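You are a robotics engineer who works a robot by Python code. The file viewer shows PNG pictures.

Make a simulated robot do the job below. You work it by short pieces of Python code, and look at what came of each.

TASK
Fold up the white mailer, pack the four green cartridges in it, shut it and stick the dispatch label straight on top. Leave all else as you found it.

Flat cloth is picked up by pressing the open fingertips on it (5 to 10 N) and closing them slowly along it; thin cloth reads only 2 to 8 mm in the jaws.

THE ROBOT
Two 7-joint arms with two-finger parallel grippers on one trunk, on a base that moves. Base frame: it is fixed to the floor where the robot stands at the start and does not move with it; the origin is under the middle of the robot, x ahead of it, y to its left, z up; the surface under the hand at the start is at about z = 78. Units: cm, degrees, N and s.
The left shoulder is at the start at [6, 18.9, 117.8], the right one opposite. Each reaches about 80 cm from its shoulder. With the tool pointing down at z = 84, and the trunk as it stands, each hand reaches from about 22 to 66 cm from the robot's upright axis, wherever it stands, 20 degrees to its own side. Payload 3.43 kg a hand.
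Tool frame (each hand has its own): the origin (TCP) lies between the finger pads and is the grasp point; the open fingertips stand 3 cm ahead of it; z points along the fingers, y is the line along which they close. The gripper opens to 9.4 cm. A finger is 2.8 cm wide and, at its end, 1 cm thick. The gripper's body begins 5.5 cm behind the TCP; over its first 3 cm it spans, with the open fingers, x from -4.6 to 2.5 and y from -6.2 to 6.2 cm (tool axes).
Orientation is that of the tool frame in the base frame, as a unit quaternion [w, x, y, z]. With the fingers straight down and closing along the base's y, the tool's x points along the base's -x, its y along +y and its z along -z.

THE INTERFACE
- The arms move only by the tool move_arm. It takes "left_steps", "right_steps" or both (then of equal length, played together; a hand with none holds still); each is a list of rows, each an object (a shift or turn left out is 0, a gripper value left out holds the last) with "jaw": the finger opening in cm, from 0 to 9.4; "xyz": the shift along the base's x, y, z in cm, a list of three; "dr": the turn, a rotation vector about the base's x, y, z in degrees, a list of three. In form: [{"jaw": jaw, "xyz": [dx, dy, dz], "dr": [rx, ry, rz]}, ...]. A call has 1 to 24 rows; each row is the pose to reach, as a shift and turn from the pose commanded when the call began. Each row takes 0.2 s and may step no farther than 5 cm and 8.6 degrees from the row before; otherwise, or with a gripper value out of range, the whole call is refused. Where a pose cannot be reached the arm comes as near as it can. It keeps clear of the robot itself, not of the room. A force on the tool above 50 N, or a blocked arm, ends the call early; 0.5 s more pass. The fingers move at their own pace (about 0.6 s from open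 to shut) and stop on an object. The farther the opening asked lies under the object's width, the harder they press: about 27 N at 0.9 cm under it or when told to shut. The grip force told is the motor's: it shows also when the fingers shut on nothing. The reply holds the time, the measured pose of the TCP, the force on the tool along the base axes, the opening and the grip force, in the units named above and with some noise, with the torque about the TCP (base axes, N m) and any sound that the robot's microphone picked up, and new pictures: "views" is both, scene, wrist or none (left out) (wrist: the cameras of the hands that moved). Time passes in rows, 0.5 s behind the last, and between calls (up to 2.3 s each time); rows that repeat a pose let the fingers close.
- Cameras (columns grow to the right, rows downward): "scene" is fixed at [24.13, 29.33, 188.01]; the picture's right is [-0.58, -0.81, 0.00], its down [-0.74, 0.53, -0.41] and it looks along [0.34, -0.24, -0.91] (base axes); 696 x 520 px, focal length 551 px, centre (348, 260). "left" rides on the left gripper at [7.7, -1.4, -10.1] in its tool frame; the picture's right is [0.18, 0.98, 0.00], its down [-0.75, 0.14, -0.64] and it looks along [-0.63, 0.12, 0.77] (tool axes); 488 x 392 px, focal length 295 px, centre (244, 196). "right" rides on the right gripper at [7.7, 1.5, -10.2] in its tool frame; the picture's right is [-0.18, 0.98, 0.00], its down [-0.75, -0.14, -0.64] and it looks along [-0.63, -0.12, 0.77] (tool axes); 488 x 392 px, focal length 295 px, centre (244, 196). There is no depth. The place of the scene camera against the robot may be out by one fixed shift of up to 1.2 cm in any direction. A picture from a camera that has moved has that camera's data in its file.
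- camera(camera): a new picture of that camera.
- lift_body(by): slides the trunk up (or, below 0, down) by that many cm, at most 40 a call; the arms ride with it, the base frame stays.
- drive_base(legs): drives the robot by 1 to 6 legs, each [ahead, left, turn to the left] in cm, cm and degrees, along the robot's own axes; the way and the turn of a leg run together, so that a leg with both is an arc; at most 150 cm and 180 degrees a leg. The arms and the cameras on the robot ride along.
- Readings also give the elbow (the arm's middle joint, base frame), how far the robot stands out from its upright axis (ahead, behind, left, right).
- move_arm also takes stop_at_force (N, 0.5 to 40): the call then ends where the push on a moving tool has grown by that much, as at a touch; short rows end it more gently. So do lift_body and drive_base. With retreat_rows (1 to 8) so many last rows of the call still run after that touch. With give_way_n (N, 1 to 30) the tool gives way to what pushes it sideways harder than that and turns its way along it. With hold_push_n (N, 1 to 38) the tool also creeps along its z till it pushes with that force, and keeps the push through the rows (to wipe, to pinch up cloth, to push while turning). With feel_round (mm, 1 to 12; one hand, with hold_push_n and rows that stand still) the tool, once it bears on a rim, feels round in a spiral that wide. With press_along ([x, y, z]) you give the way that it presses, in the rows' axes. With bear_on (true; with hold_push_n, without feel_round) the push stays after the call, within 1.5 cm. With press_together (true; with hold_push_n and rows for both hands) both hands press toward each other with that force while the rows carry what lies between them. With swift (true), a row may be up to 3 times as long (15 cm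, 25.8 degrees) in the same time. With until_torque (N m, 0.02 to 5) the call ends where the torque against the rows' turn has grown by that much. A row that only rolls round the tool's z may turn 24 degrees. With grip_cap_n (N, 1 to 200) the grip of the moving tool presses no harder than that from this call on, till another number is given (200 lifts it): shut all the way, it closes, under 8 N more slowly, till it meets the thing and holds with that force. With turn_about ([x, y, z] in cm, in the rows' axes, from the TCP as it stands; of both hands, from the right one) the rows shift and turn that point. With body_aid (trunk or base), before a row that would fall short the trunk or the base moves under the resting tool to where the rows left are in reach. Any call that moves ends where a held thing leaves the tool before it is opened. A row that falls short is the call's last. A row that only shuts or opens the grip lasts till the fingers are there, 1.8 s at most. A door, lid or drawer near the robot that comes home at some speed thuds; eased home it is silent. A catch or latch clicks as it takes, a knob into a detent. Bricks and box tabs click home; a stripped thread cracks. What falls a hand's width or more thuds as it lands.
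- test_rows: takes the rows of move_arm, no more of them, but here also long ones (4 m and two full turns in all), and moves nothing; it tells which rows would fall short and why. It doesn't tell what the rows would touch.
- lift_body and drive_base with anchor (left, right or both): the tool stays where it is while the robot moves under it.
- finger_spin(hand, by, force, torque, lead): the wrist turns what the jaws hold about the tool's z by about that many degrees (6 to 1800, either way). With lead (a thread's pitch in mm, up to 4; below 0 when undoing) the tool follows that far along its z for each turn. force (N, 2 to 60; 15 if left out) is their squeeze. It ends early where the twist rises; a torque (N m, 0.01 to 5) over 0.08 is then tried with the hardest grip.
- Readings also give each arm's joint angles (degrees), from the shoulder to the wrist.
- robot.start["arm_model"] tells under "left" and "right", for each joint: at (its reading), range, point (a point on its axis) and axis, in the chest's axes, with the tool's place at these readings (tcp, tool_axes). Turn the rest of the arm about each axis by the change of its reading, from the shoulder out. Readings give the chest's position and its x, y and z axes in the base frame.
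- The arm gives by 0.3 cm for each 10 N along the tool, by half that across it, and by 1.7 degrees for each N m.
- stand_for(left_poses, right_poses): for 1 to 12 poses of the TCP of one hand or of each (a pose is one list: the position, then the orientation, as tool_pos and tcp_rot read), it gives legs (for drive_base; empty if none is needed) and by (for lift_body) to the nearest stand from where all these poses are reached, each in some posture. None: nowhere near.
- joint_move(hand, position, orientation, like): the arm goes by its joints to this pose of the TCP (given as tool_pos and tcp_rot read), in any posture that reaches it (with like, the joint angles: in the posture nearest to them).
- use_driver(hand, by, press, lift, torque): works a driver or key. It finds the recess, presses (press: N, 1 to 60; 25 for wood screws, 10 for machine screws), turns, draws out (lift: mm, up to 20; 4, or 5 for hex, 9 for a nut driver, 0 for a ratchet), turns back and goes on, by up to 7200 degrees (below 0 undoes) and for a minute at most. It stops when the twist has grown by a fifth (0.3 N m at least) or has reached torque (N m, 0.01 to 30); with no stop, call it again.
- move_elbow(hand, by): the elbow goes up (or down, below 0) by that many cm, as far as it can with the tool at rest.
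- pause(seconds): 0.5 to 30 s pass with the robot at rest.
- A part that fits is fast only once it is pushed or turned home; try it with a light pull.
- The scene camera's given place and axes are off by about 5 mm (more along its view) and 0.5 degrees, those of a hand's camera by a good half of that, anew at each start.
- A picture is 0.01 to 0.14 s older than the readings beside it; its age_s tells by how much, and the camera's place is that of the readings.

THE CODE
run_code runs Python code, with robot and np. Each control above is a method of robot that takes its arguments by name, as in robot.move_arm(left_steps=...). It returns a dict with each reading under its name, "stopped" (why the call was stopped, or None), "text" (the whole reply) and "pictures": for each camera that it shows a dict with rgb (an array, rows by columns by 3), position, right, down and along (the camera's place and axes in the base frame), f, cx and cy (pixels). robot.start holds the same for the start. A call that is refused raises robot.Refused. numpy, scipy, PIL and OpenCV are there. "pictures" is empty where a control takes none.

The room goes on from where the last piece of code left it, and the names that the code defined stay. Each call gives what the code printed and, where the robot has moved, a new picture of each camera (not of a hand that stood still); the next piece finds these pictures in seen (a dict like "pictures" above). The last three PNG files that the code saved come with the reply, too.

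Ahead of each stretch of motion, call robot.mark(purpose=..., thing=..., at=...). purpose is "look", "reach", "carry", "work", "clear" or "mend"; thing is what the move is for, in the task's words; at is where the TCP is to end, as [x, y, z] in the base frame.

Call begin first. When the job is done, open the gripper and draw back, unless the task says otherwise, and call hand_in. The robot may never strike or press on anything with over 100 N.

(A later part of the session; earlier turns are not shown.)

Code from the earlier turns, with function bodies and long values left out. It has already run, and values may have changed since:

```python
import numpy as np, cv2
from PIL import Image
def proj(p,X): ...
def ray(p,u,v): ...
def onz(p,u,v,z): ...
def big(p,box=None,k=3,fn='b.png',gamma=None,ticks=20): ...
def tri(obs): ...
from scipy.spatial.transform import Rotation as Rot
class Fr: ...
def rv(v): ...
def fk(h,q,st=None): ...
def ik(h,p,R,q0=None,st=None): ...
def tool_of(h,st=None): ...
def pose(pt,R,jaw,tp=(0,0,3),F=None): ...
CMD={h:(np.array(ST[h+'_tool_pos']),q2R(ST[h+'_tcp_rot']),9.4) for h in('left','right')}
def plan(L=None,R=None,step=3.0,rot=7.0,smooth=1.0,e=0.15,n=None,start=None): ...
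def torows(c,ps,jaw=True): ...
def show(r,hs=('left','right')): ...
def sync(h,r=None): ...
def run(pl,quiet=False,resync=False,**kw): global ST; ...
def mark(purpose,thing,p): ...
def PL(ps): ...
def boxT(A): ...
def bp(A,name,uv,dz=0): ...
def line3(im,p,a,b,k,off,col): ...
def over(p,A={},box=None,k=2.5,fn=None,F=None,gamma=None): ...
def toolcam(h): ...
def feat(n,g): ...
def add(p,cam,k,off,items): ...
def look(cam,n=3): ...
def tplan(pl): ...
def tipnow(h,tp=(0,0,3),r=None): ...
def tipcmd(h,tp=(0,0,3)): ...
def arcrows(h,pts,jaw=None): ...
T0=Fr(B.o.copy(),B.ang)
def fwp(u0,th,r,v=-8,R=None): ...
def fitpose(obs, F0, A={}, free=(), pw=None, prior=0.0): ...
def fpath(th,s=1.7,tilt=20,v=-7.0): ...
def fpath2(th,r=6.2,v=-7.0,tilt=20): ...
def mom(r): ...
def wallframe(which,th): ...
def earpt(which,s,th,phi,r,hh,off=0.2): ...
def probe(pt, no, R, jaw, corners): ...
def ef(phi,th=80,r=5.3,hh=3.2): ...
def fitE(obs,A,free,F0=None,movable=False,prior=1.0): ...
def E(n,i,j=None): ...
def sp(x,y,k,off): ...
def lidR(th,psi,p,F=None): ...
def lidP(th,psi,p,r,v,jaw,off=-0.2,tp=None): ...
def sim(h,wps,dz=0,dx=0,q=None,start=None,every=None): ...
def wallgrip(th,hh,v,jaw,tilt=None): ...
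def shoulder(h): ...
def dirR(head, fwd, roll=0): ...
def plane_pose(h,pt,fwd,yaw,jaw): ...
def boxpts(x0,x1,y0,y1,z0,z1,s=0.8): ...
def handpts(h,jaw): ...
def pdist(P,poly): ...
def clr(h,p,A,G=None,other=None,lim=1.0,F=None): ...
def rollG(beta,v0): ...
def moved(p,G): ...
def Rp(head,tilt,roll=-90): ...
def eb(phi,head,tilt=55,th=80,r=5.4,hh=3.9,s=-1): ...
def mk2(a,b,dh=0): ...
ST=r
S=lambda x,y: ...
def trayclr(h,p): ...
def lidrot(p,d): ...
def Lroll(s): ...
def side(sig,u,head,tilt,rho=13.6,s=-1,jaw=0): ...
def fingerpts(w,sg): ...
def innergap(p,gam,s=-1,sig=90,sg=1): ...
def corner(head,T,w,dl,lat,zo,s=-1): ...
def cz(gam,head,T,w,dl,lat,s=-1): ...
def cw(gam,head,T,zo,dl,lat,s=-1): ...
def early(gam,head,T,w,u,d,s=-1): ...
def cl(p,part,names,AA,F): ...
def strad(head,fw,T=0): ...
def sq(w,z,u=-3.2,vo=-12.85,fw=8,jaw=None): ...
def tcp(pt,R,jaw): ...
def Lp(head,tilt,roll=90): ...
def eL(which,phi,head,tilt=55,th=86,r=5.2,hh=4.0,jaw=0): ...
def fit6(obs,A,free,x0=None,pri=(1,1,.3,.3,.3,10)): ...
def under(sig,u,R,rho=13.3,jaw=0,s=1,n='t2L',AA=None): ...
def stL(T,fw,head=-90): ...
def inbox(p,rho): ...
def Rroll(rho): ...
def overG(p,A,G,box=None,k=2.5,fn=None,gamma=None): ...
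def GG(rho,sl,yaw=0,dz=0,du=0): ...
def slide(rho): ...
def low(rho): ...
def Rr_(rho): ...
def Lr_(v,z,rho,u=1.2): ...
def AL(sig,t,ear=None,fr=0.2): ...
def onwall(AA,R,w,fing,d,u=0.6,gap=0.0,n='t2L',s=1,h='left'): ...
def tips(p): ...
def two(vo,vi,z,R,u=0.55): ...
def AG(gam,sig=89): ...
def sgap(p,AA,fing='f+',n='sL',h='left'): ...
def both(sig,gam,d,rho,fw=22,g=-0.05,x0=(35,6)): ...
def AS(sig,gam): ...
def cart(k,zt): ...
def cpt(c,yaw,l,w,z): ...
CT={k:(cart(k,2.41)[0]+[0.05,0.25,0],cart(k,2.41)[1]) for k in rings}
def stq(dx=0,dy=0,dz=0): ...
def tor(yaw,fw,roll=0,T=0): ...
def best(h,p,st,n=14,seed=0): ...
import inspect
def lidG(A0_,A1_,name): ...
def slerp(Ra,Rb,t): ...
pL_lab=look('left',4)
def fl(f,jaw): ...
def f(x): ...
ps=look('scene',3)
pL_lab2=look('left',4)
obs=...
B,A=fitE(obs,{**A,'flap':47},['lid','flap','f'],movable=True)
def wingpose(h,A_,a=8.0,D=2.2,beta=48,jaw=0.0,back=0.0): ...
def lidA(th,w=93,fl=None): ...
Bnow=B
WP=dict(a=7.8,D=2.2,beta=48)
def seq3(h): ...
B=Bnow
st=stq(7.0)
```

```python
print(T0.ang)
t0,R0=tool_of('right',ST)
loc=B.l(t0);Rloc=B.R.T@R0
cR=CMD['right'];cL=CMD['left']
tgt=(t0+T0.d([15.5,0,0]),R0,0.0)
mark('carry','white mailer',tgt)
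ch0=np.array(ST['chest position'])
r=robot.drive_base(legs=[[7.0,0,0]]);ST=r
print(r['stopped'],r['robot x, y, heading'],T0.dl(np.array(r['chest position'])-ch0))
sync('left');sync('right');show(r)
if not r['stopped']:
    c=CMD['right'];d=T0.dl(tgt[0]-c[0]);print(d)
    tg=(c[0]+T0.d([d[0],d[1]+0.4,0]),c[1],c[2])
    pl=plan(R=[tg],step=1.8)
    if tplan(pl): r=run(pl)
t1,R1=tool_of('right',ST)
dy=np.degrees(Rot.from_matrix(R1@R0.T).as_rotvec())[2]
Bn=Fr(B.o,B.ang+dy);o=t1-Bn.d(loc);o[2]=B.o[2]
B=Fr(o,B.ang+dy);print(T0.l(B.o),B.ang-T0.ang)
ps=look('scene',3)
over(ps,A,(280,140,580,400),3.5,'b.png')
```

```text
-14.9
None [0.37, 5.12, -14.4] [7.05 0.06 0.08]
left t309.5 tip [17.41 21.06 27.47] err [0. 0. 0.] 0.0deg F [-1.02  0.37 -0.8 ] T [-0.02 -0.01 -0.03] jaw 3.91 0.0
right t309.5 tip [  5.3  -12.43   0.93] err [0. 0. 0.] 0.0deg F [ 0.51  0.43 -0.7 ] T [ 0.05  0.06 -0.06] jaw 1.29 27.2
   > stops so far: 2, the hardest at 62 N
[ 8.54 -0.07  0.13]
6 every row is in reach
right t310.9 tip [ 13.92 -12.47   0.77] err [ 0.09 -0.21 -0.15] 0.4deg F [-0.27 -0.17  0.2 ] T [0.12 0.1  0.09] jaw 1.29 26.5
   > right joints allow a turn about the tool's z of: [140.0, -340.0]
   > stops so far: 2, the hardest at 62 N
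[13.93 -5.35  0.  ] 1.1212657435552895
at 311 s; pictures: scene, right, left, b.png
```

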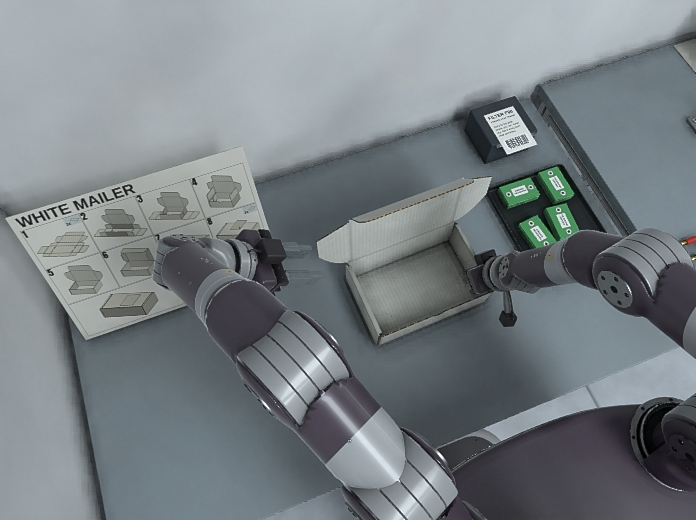

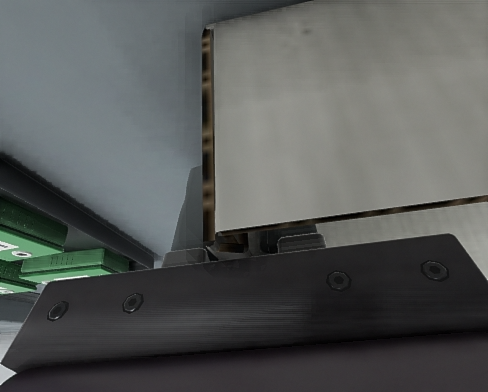

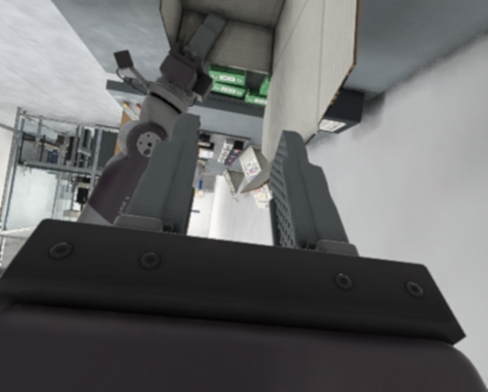

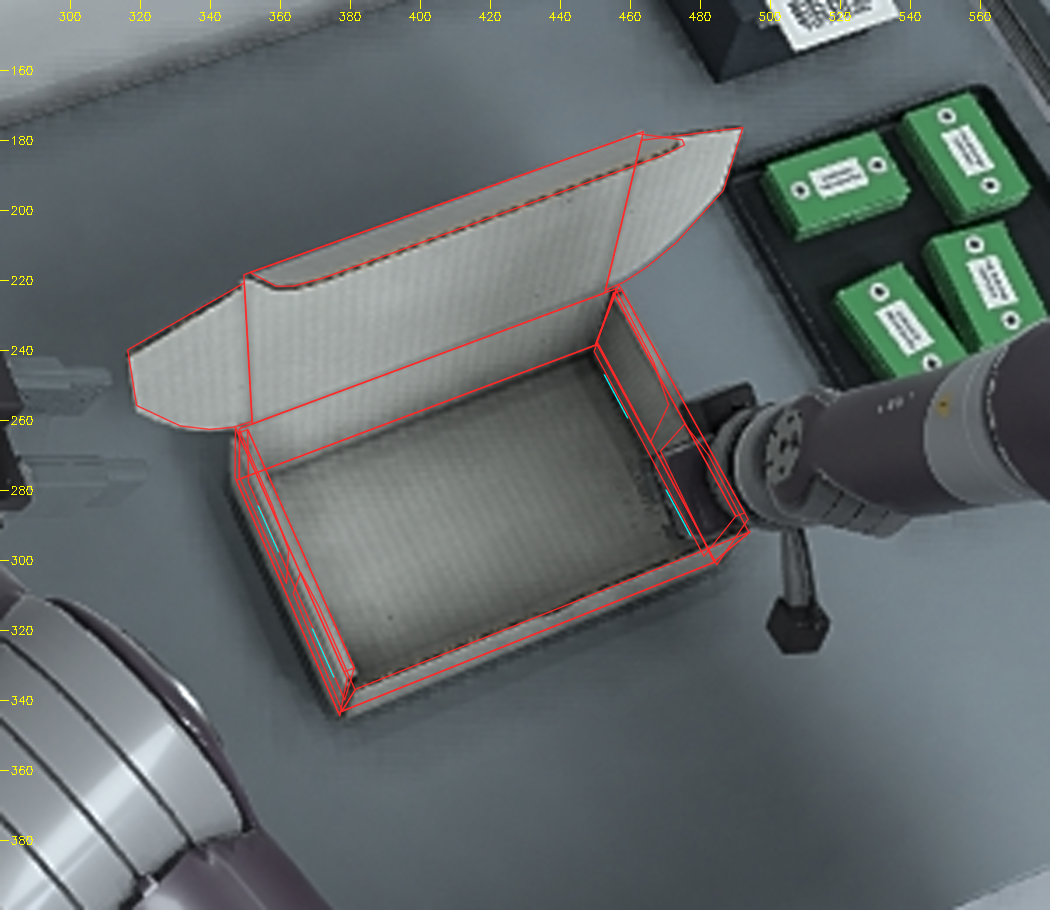

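```python
print(ST['right_joint angles'])
c=CMD['right'];zt=c[1][:,2]
up=(c[0]-zt*6.0,c[1],4.8)
up2=pose([-5.5,-13.5,12.0],c[1],5.9)
q0=sim('right',[up,up2])
def cgrip(k,T=15,du=0.0,z=1.05,jaw=5.9,back=0.0):
    cc,yaw=CT[k];y=yaw if k!='C' else yaw+90
    R=tor(y,T);d=rv([0,0,y])@[du,0,0]
    p=pose([cc[0]+d[0],cc[1]+d[1],z],R,jaw,F=T0)
    return (p[0]-R[:,2]*back,R,jaw)
preA=cgrip('A',15,1.3,back=9)
q1,e=ik('right',preA[0],preA[1],[17,41,48,64,24,14,-46]);print(q1.round(0),e)
for t in np.linspace(0,1,9):
    p,R,_=fk('right',q0+(q1-q0)*t);print(B.l(p+R[:,2]*3).round(1),clr('right',(p,R,5.9),A,lim=3))
print(CT)
```

```text
[-9.8, 21.5, 74.9, 64.8, -138.1, 4.9, 145.9]
[ -10.    9.   70.   81. -136.    5.  144.] err 0.0 J6 [-13. -12.  28.] elb [-25. -14.  53.]
[  -8.    4.   57.   98. -134.    4.  141.] err 0.0 J6 [-15. -14.  34.] elb [-27. -15.  58.]
[ 18.  24.  47.  78.  20.  18. -42.] 0.0007442681271410726
[ -5.5 -13.5  12. ] {}
[ -3.5 -16.6  12.2] {}
[ -2.3 -19.8  12.1] {}
[ -1.8 -22.9  11.8] {}
[ -1.9 -25.4  11.3] {}
[ -2.1 -27.3  10.7] {}
[ -2.1 -28.5  10.2] {}
[ -1.5 -29.2   9.8] {}
[ -0.1 -29.7   9.7] {}
{'A': (array([ 15.44, -34.97,   2.41]), np.float64(6.178686941109357)), 'B': (array([ 16.31, -41.69,   2.41]), np.float64(-5.97768768296302)), 'C': (array([ 26.54, -36.25,   2.41]), np.float64(-91.38933389081281)), 'D': (array([ 25.35, -45.14,   2.41]), np.float64(0.1462415035841179))}
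at 311 s; pictures: none, as the robot has not moved
```

```python
pl=plan(R=[(up[0],up[1],5.9),up2],step=3.2)
pl['right']=[(c[0]-zt*0.15,c[1],4.0)]+[(p[0],p[1],5.9) for p in pl['right']]
mark('clear','white mailer',up2)
r=run(pl)
def quat(R):
    q=Rot.from_matrix(R).as_quat();return [float(q[3]),float(q[0]),float(q[1]),float(q[2])]
if not r['stopped']:
    mark('reach','green cartridge',preA)
    r=robot.joint_move(hand='right',position=[float(x) for x in preA[0]],orientation=quat(preA[1]),like=[float(x) for x in q1]);ST=r
    CMD['right']=preA;show(r,['right']);print(r['right_joint angles'])
pR=look('right',3);ps=look('scene',2)
def cdraw(p,ks='ABCD',box=None,k=2,fn='a.png'):
    im=big(p,box,k,None);off=np.array(box[:2]) if box else np.zeros(2)
    for kk in ks:
        cc,yaw=CT[kk]
        for z in (cc[2],0.45):
            X=[T0.w(np.r_[cc[:2],z]+rv([0,0,yaw])@[a*3.91,b*2.435,0]) for a,b in((1,1),(1,-1),(-1,-1),(-1,1))]
            for i in range(4): line3(im,p,X[i],X[(i+1)%4],k,off,(255,40,40) if z>1 else (255,255,0))
    Image.fromarray(im).save(fn)
cdraw(pR,k=2.5)
over(ps,A,(280,140,580,400),3,'b.png')
```

```text
right t312.6 tip [ -5.47 -13.57  11.97] err [ 0.03 -0.06 -0.03] 0.3deg F [-0.49 -0.12  0.  ] T [-0.03  0.01  0.01] jaw 5.92 0.0
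   > right joints allow a turn about the tool's z of: [150.0, -340.0]
   > stops so far: 2, the hardest at 62 N
right t315.7 tip [ -0.14 -29.84   9.68] err [-0.03 -0.09 -0.06] 0.5deg F [-0.24  0.15 -0.9 ] T [ 0.04 -0.   -0.03] jaw 5.92 0.0
   > stops so far: 2, the hardest at 62 N
[17.8, 23.4, 47.9, 77.2, 17.9, 18.7, -39.7]
at 316 s; pictures: scene, right, a.png, b.png
```

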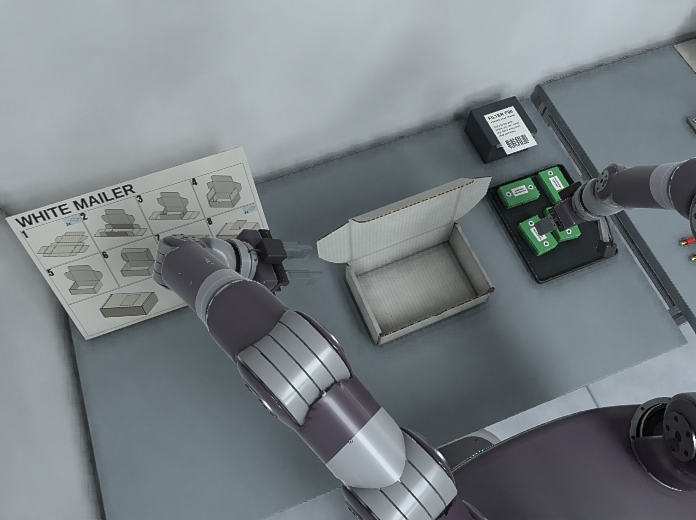

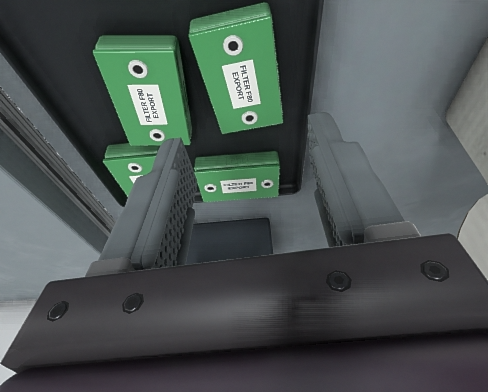

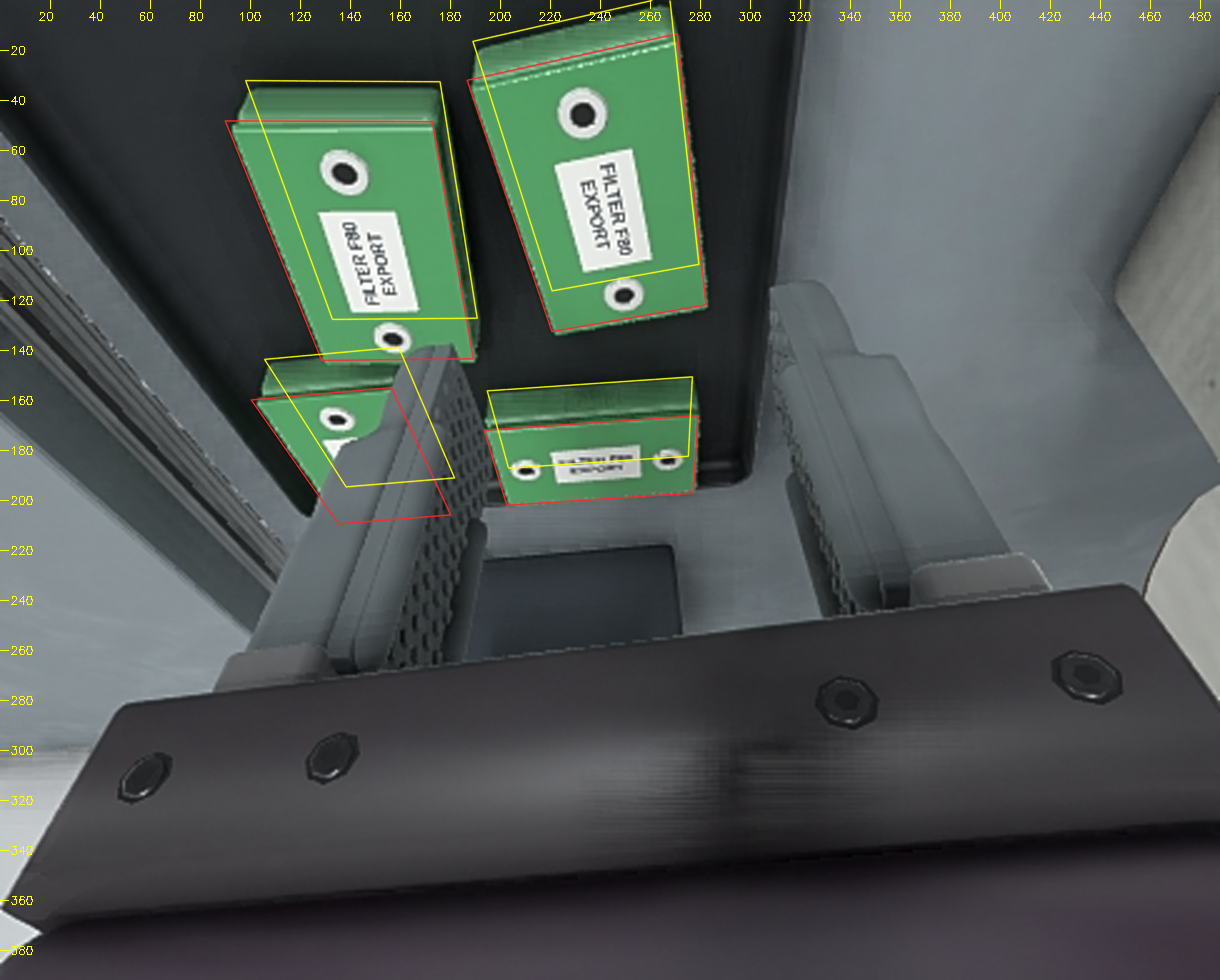

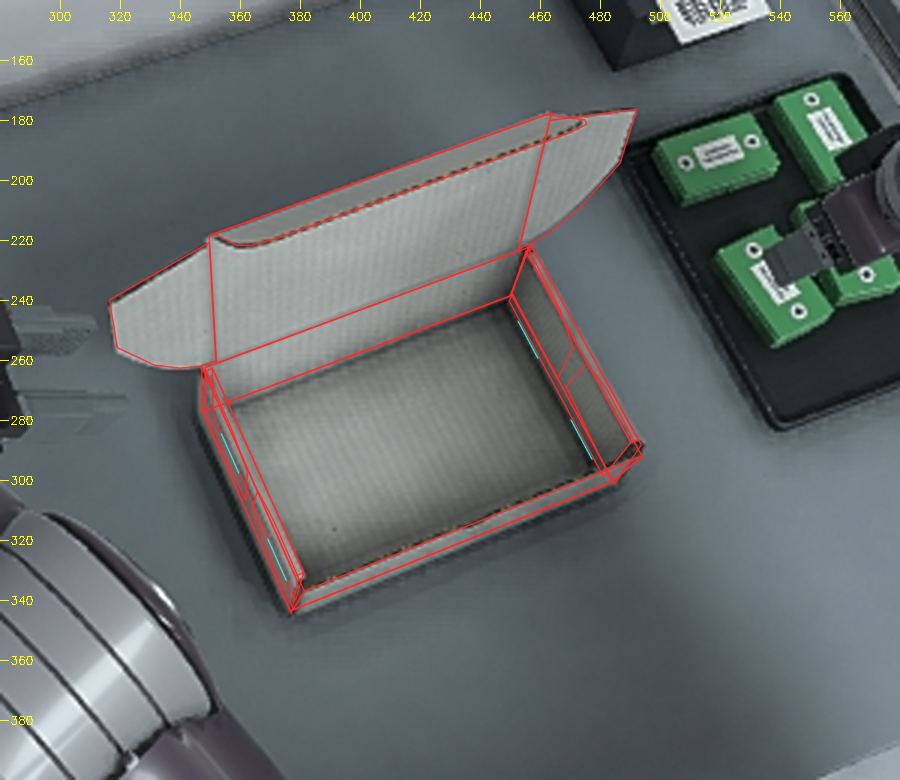

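```python
def along(p,d,jaw=None): return (p[0]+p[1][:,2]*d,p[1],p[2] if jaw is None else jaw)
def J(p,j): return (p[0],p[1],j)
def pick(g,jc):
    mark('reach','green cartridge',g)
    pl=plan(R=[g],step=2.2,e=0.3);pl['right']=[J(p,g[2]) for p in pl['right']]+[J(g,jc)]*2
    return run(pl)
def carry(uv,du,T=15,z=1.0,jc=3.9,dry=False):
    c=CMD['right'];R=dirR(0,T)
    pp=pose([uv[0]+du,uv[1],z],R,jc)
    t=B.l(c[0]+c[1][:,2]*3)
    w1=pose(t+[-0.3,0,3.5],c[1],jc)
    w2=pose([t[0]*.55+.45*(uv[0]+du-2),min(t[1]+8,-19.5),11.2],slerp(c[1],R,.5),jc)
    w3=pose([uv[0]+du-2.0,uv[1]-1.5,11.3],R,jc)
    w4=pose([uv[0]+du-0.6,uv[1],6.5],R,jc)
    pl=plan(R=[w1,w2,w3,w4,pp],step=3.6,e=0.22)
    if dry:
        for p in pl['right']: print(B.l(p[0]+p[1][:,2]*3).round(1),clr('right',J(p,5.0 if jc<5 else 8),A,lim=1.5))
        return pl
    mark('carry','green cartridge',pp)
    return run(pl)
gA=cgrip('A',15,1.3,jaw=5.7)
r=pick(gA,3.9)
carry((-2.3,6.7),1.3,dry=True);pR=look('right',2)
```

```text
right t317.9 tip [  2.23 -29.63   1.08] err [ 0.01 -0.1   0.03] 0.2deg F [-0.38  0.73  0.2 ] T [ 0.03 -0.01  0.01] jaw 4.9 25.9
   > right joints allow a turn about the tool's z of: [250.0, -140.0]
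   > stops so far: 2, the hardest at 62 N
[  2.2 -29.5   1.5] {'f+/table': 1.1, 'f-/table': 1.1}
[  2.1 -29.5   2.7] {}
[  1.8 -28.7   4.4] {}
[  1.3 -27.1   6.5] {}
[  0.6 -24.5   8.7] {}
[  0.  -21.7  10.5] {}
[ -0.4 -18.5  11.2] {}
[ -0.8 -15.1  11.2] {}
[ -1.2 -11.6  11.2] {}
[-1.6 -8.1 11.3] {}
[-1.9 -4.6 11.3] {}
[-2.3 -1.2 11.3] {}
[-2.7  2.3 11.2] {}
[-2.6  4.9 10.2] {}
[-2.   6.2  7.5] {}
[-1.4  6.6  4.7] {'f+/efL': 1.5, 'f+/t1L': 1.1, 'f+/t2L': 1.1}
[-1.2  6.7  2.7] {'f+/efL': 1.4, 'f+/t1L': 1.0, 'f+/t2L': 1.0}
[-1.   6.7  1.4] {'f+/table': 1.1, 'f+/base': 0.9, 'f+/efL': 1.2, 'f+/sL': 1.4, 'f+/t1L': 0.8, 'f+/t2L': 0.8, 'f-/table': 1.1, 'f-/base': 0.9, 'body/efL': 1.3, 'body/sL': 1.2, 'body/t1L': 1.2, 'body/t2L': 1.2}
[-1.   6.7  1. ] {'f+/table': 0.6, 'f+/base': 0.5, 'f+/efL': 1.1, 'f+/sL': 1.3, 'f+/t1L': 0.7, 'f+/t2L': 0.7, 'f-/table': 0.6, 'f-/base': 0.5, 'body/efL': 0.9, 'body/sL': 0.8, 'body/t1L': 0.8, 'body/t2L': 0.8}
at 318 s; pictures: scene, right
```

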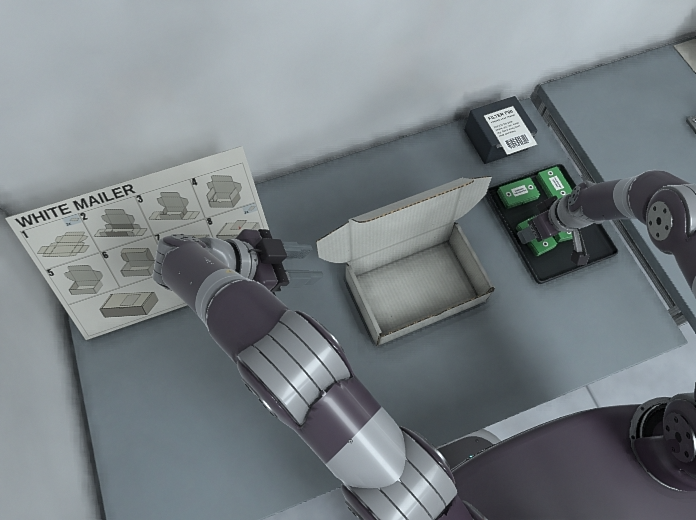

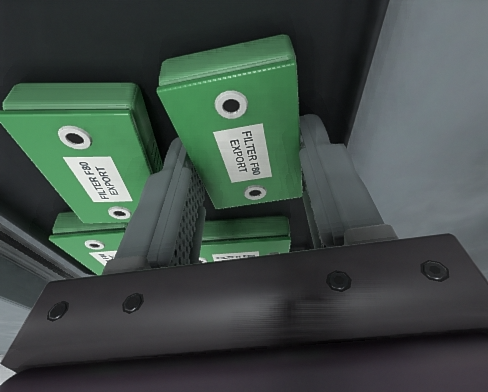

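```python
def carry(uv,du,T=15,z=1.0,jc=3.9,dry=False,ub=1.0):
    c=CMD['right'];R=dirR(0,T)
    pp=pose([uv[0]+du,uv[1],z],R,jc)
    t=B.l(c[0]+c[1][:,2]*3)
    w1=pose(t+[-0.2,0,3.8],c[1],jc)
    w2=pose([min(t[0]*.45+.55*(uv[0]+du-ub),3.0),min(t[1]+9,-21.0),11.3],slerp(c[1],R,.5),jc)
    w3=pose([uv[0]+du-ub,uv[1]-1.0,11.3],R,jc)
    w4=pose([uv[0]+du-ub*.3,uv[1],6.5],R,jc)
    pl=plan(R=[w1,w2,w3,w4,pp],step=3.6,e=0.25)
    if dry:
        for p in pl['right']: print(B.l(p[0]+p[1][:,2]*3).round(1),clr('right',J(p,5.0 if jc<5 else 8),A,lim=1.5))
        return pl
    mark('carry','green cartridge',pp)
    return run(pl)
r=carry((-2.3,6.7),1.3,z=1.05)
pR=look('right',2);ps=look('scene',2)
over(pR,A,None,2,'a.png')
```

```text
right t322.3 tip [-1.04  6.74  1.03] err [-0.04  0.04 -0.02] 0.2deg F [ 0.12 -1.31  0.2 ] T [ 0.04 -0.02  0.01] jaw 4.9 25.7
   > right joints allow a turn about the tool's z of: [120.0, -240.0]
   > stops so far: 2, the hardest at 62 N
at 322 s; pictures: scene, right, a.png
```

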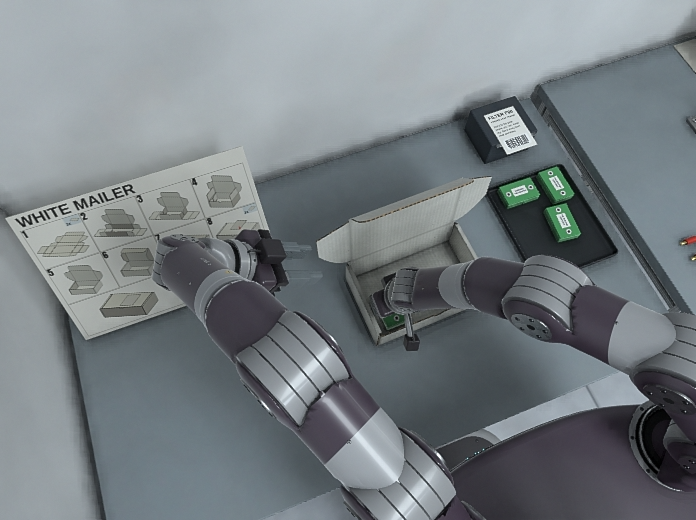

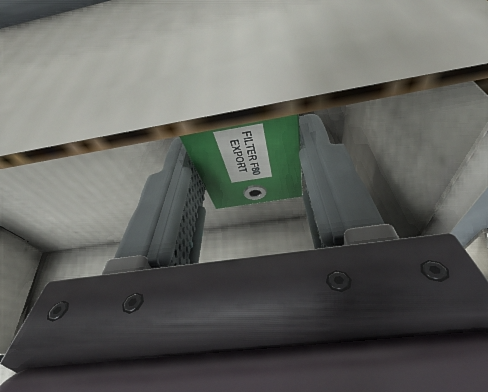

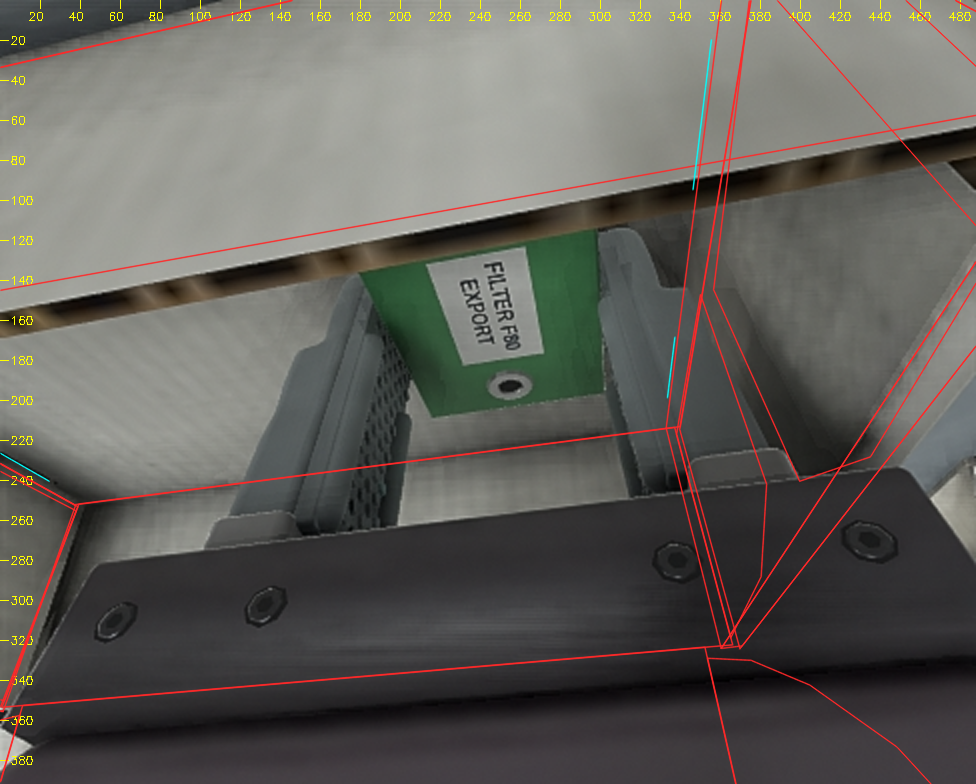

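```python
A['f']=85.0
def out_and_next(g,jo,stop_back=0.0,dry=False):
    c=CMD['right'];t=B.l(c[0]+c[1][:,2]*3)
    w1=pose(t+[-1.2,0,5.5],c[1],jo)
    w2=pose([min(t[0]-2.0,1.0),t[1]-1.0,10.8],c[1],jo)
    tg=B.l(g[0]+g[1][:,2]*3)
    w3=pose([min(tg[0]-2.5,2.5),-21.0,10.8],slerp(c[1],g[1],.6),g[2])
    w4=along(g,-max(stop_back,6.5))
    ws=[w1,w2,w3,w4]+([along(g,-3),g] if stop_back==0 else [])
    pl=plan(R=ws,step=3.8,e=0.22)
    pl['right']=[J(c,jo)]+[J(p,max(p[2],jo)) if B.l(p[0])[1]<-13 else J(p,jo) for p in pl['right']]
    if dry:
        for p in pl['right']: print(B.l(p[0]+p[1][:,2]*3).round(1),round(p[2],1),clr('right',p,A,lim=1.0))
    return pl
gB=cgrip('B',15,0.0,jaw=6.3)
pl=out_and_next(gB,5.5,dry=True)
pl['right']+=[J(gB,3.9)]*2
print(len(pl['right']))
n1=5
mark('clear','green cartridge',pl['right'][n1])
mark('reach','green cartridge',gB)
r=run(pl)
```

```text
[-1.   6.7  1. ] 5.5 {'f+/table': 0.7, 'f+/base': 0.5, 'f+/efL': 0.9, 'f+/t1L': 0.5, 'f+/t2L': 0.5, 'f-/table': 0.7, 'f-/base': 0.5, 'body/sL': 0.9, 'body/t1L': 0.8, 'body/t2L': 0.9}
[-1.1  6.7  1.5] 5.5 {'f+/base': 1.0, 'f+/t1L': 0.7, 'f+/t2L': 0.7, 'f-/base': 1.0}
[-1.4  6.7  2.7] 5.5 {'f+/t1L': 0.8, 'f+/t2L': 0.8}
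[-1.8  6.6  4.8] 5.5 {'f+/t1L': 0.8, 'f+/t2L': 0.8}
[-2.4  6.3  7.7] 5.5 {}
[-2.8  4.6 10.1] 5.5 {}
[-2.7  1.4 10.8] 5.5 {}
[-2.3 -2.3 10.8] 5.5 {}
[-2.  -6.1 10.8] 5.5 {}
[-1.7 -9.9 10.8] 5.5 {}
[ -1.4 -13.6  10.8] 6.1 {}
[ -1.1 -17.4  10.8] 6.2 {}
[ -0.8 -21.2  10.6] 6.3 {}
[ -0.6 -24.8   9.9] 6.3 {}
[ -0.4 -28.5   9.1] 6.3 {}
[ -0.2 -32.2   8.2] 6.3 {}
[  0.1 -35.    6.9] 6.3 {}
[  0.7 -36.2   4.7] 6.3 {}
[  1.2 -36.3   2.7] 6.3 {}
[  1.6 -36.4   1.5] 6.3 {}
[  1.7 -36.4   1. ] 6.3 {'f+/table': 0.7, 'f-/table': 0.7}
23
right t327.8 tip [  1.61 -36.45   1.1 ] err [-0.06 -0.07  0.05] 0.2deg F [-0.29 -0.07  0.4 ] T [ 0.04 -0.03  0.02] jaw 4.9 26.5
   > right joints allow a turn about the tool's z of: [220.0, -140.0]
   > stops so far: 2, the hardest at 62 N
at 328 s; pictures: scene, right
```

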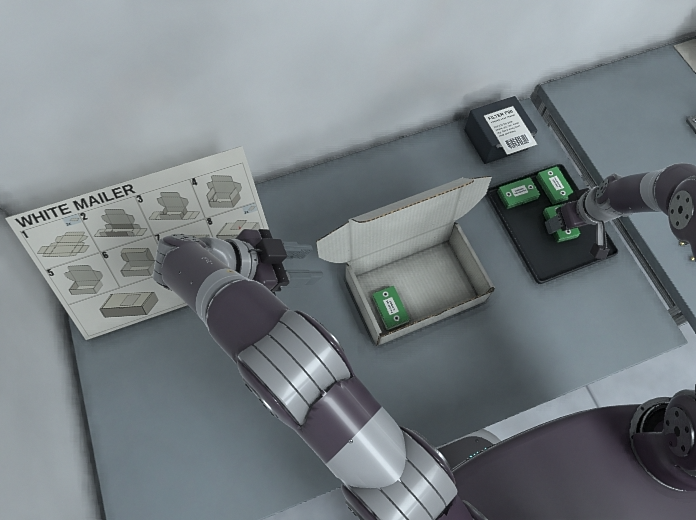

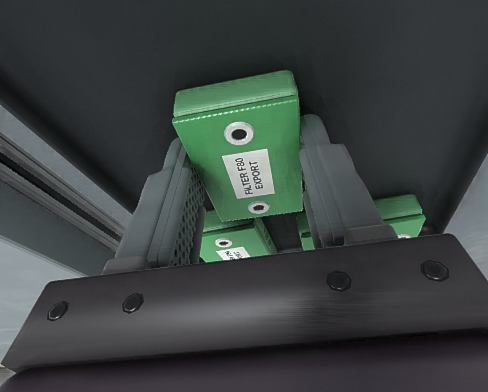

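```python
pR_B=look('right',2)
r=carry((-2.3,-6.75),0.0,z=1.02)
if not r['stopped'] and abs(r['right_opening']-4.9)<.2:
    gC=cgrip('C',15,0.0,jaw=8.7)
    pl=out_and_next(gC,5.5,stop_back=6.5,dry=True)
    mark('reach','green cartridge',pl['right'][-1])
    r=run(pl)
pR=look('right',3);ps=look('scene',2)
cdraw(pR,'CD',k=2.5)
over(ps,A,(280,140,580,400),3,'b.png')
```

```text
right t331.5 tip [-2.13 -6.72  1.08] err [0.18 0.04 0.06] 0.3deg F [-0.21  1.7  -1.2 ] T [ 0.    0.03 -0.03] jaw 4.9 27.0
   > right joints allow a turn about the tool's z of: [140.0, -330.0]
   > stops so far: 2, the hardest at 62 N
[-2.3 -6.7  1. ] 5.5 {'f+/table': 0.7, 'f+/base': 0.5, 'f-/table': 0.7, 'f-/base': 0.5, 'f-/efR': 0.9, 'f-/t1R': 0.4, 'f-/t2R': 0.4, 'body/sR': 0.8, 'body/t1R': 0.7, 'body/t2R': 0.8}
[-2.4 -6.7  1.7] 5.5 {'f-/t1R': 0.7, 'f-/t2R': 0.7}
[-2.9 -6.8  3.6] 5.5 {'f-/t1R': 0.7, 'f-/t2R': 0.7}
[-3.5 -7.   6.8] 5.5 {}
[-3.7 -8.2  9.7] 5.5 {}
[ -2.8 -10.7  10.8] 5.5 {}
[ -1.1 -14.1  10.8] 7.0 {}
[  0.7 -17.4  10.8] 7.8 {}
[  2.5 -20.7  10.6] 8.6 {}
[  4.6 -23.7   9.9] 8.7 {}
[  6.8 -26.6   8.9] 8.7 {}
[  8.8 -29.1   8. ] 8.7 {}
[  9.9 -30.6   7.5] 8.7 {}
[ 10.3 -31.1   7.3] 8.7 {}
right t335.1 tip [ 10.35 -31.21   7.46] err [ 0.03 -0.16  0.13] 0.4deg F [-0.73  0.44  0.9 ] T [-0.01  0.04 -0.02] jaw 8.7 0.1
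   > right joints allow a turn about the tool's z of: [190.0, -150.0]
   > stops so far: 2, the hardest at 62 N
at 335 s; pictures: scene, right, a.png, b.png
```

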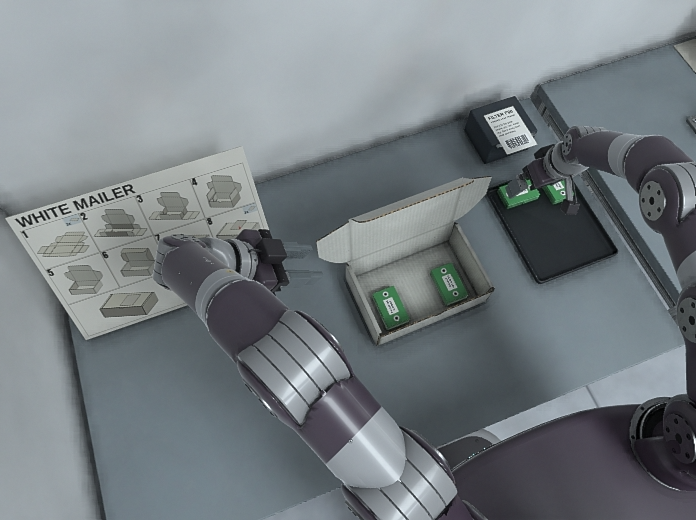

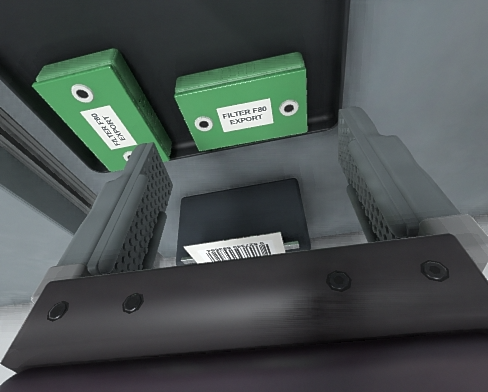

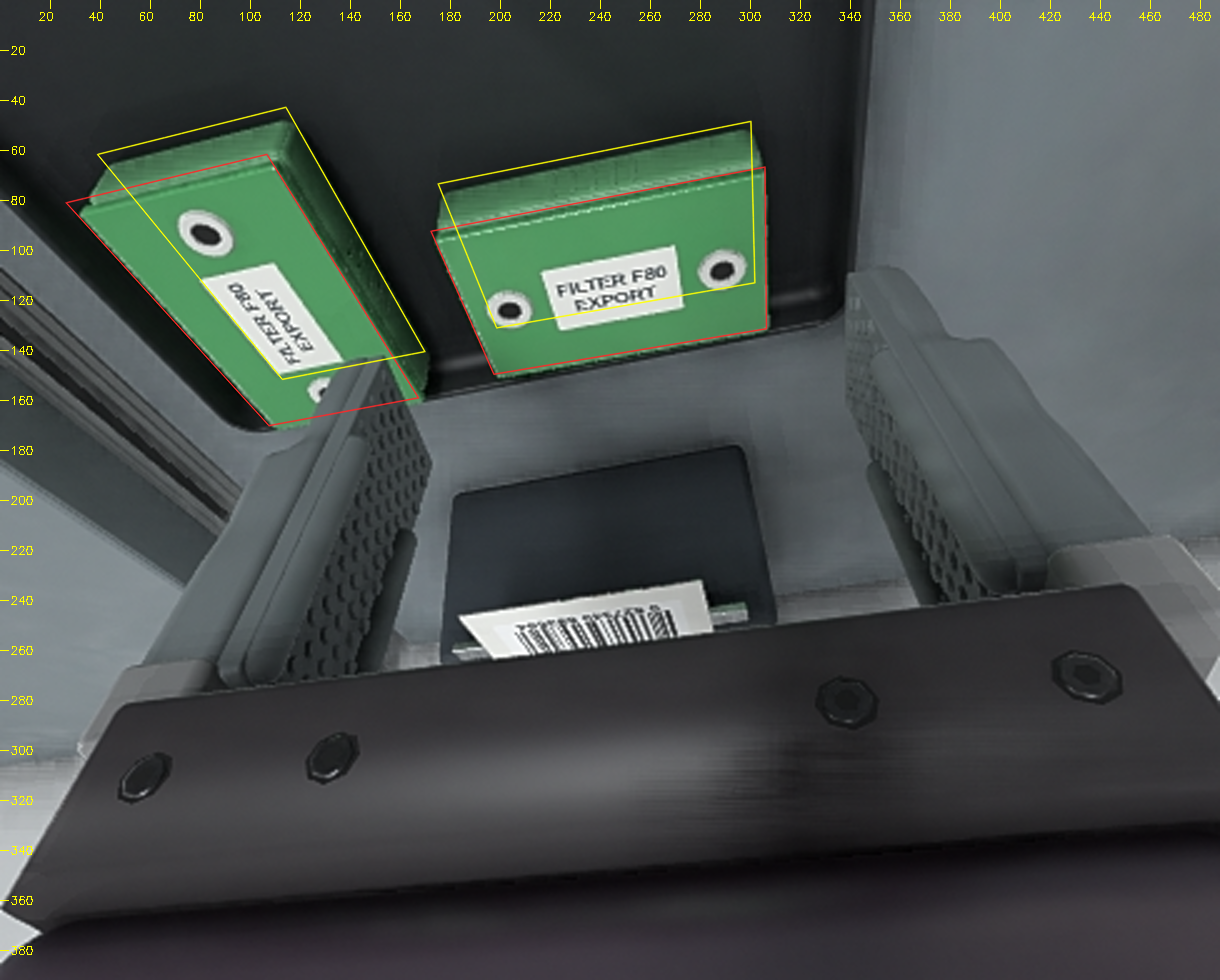

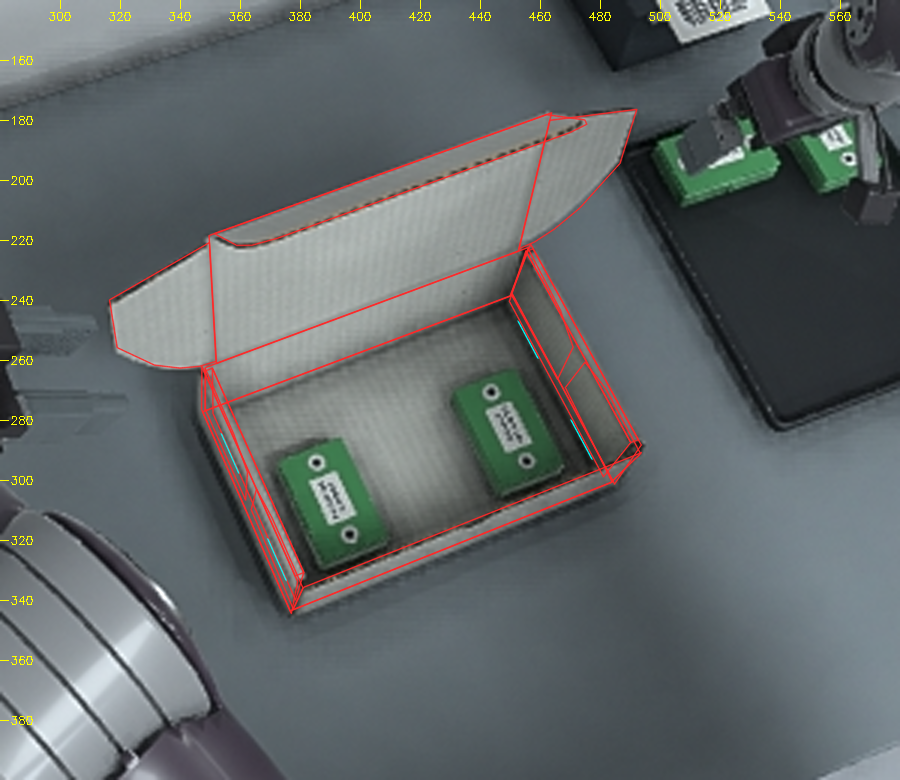

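```python
pR_lab=look('right',5)
big(pR_lab,(0,30,180,200),6,'a.png',gamma=0.5,ticks=10)
big(pR_lab,(160,170,330,280),6,'b.png',ticks=10)
ps_lab=look('scene',5)
big(ps_lab,(455,85,560,175),9,'c.png',gamma=0.7,ticks=10)
for px in[(81.5,93.5),(204,124),(289,108)]: print(T0.l(onz(pR_lab,*px,78+2.41)).round(2))
```

```text
[ 22.86 -45.2    2.41]
[ 26.74 -39.03   2.41]
[ 26.8  -33.43   2.41]
at 335 s; pictures: a.png, b.png, c.png
```

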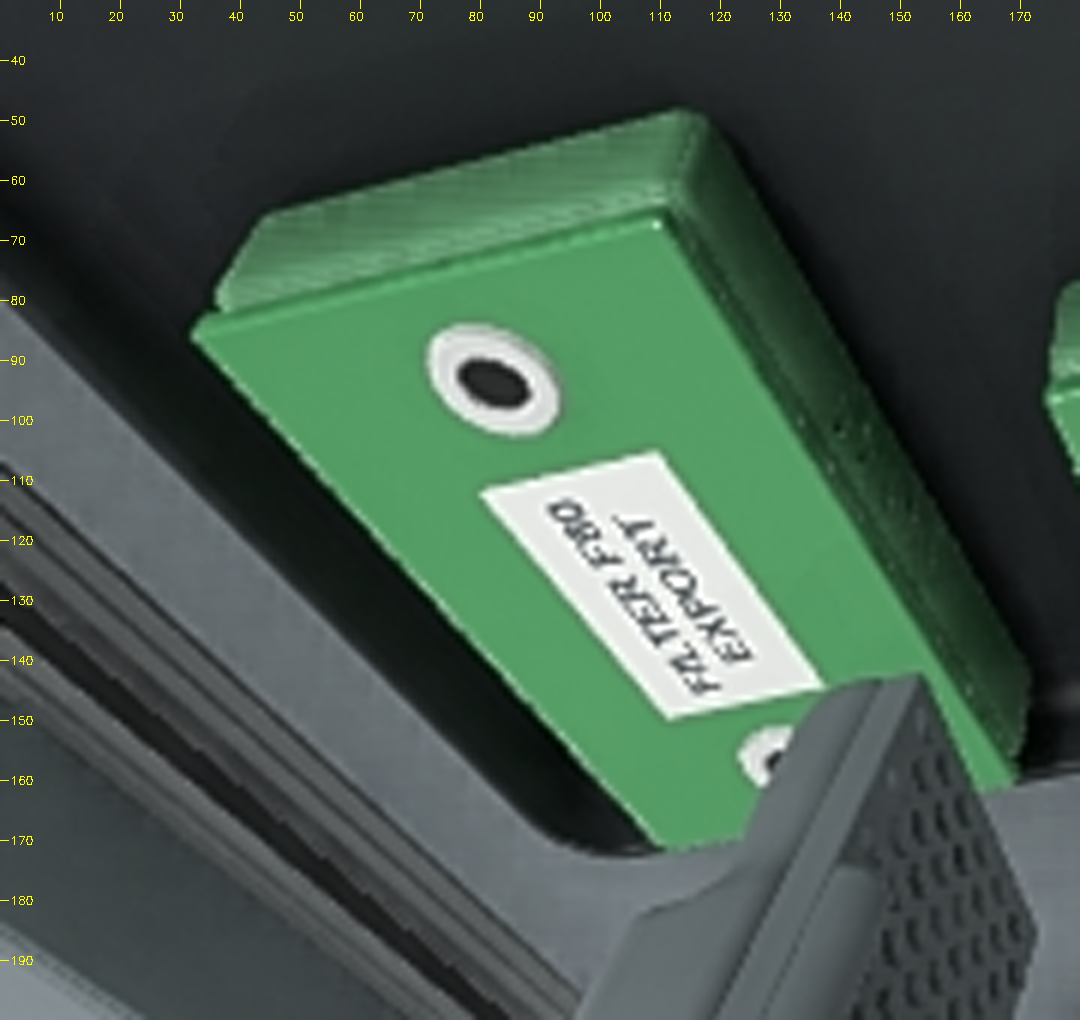

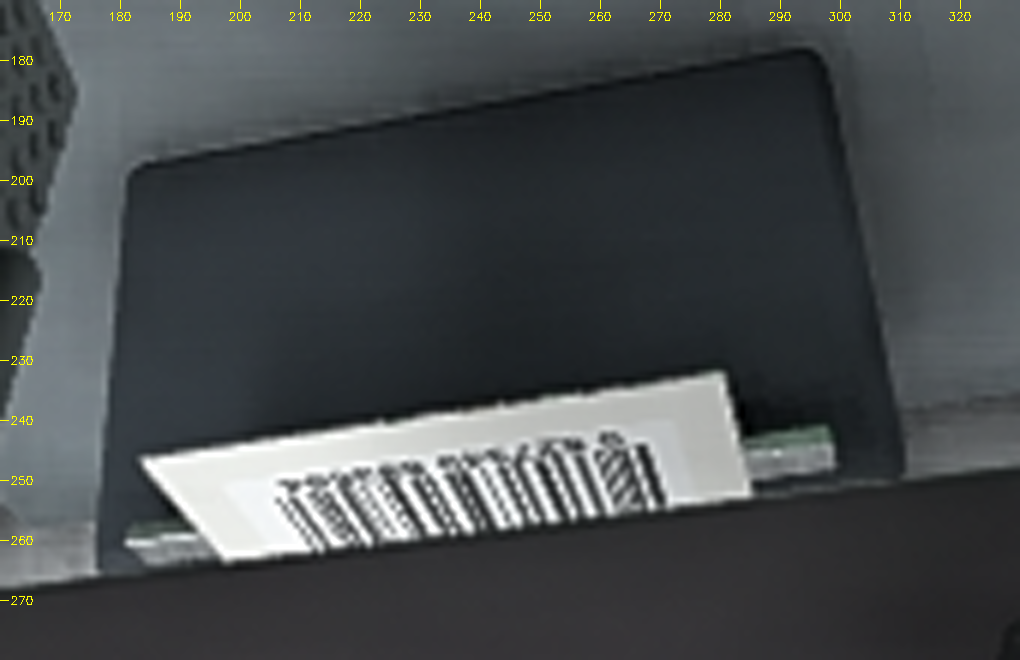

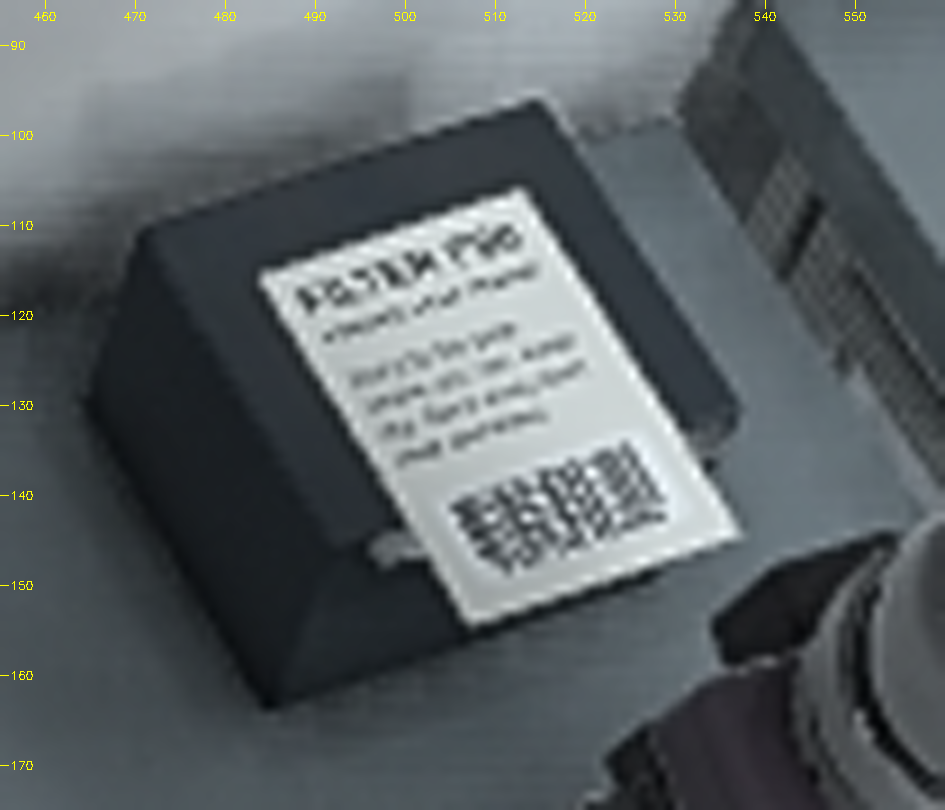

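```python
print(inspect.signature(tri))
for z in(1.6,1.8,2.0): print('rim outer',[T0.l(onz(pR_lab,*px,78+z)).round(2) for px in[(0,80),(45,124),(85,163)]])
print('D edge',[T0.l(onz(pR_lab,*px,78+2.41)).round(2) for px in[(32,86),(110,171.5),(111,65),(169,160)]])
def tri2(obs):
    M=np.zeros((3,3));b=np.zeros(3)
    for p,px in obs:
        d=ray(p,*px);d=d/np.linalg.norm(d);Q=np.eye(3)-np.outer(d,d);M+=Q;b+=Q@p['position']
    X=np.linalg.solve(M,b);return T0.l(X).round(2),[(proj(p,X)-px).round(1) for p,px in obs]
print(tri2([(pR_lab,(183.2,246)),(ps_lab,(537.5,144.5))]))
print(tri2([(pR_lab,(280.5,232)),(ps_lab,(507.3,154.8))]))
big(pL_lab,(355,5,485,65),8,'a.png',ticks=10);big(pL_lab2,(305,85,400,145),10,'b.png',ticks=10)
```

```text
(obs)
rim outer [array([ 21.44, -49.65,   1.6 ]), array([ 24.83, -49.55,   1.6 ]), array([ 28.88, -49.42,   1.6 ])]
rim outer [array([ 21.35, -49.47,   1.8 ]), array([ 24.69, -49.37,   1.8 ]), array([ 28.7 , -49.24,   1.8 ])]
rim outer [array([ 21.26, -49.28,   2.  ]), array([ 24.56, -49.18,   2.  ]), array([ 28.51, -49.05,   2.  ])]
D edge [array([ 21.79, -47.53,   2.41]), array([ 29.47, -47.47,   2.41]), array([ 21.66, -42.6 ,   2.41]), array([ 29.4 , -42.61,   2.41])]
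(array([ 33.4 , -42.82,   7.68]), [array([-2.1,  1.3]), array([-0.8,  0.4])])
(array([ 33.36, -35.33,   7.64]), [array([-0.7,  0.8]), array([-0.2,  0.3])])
at 335 s; pictures: a.png, b.png
```

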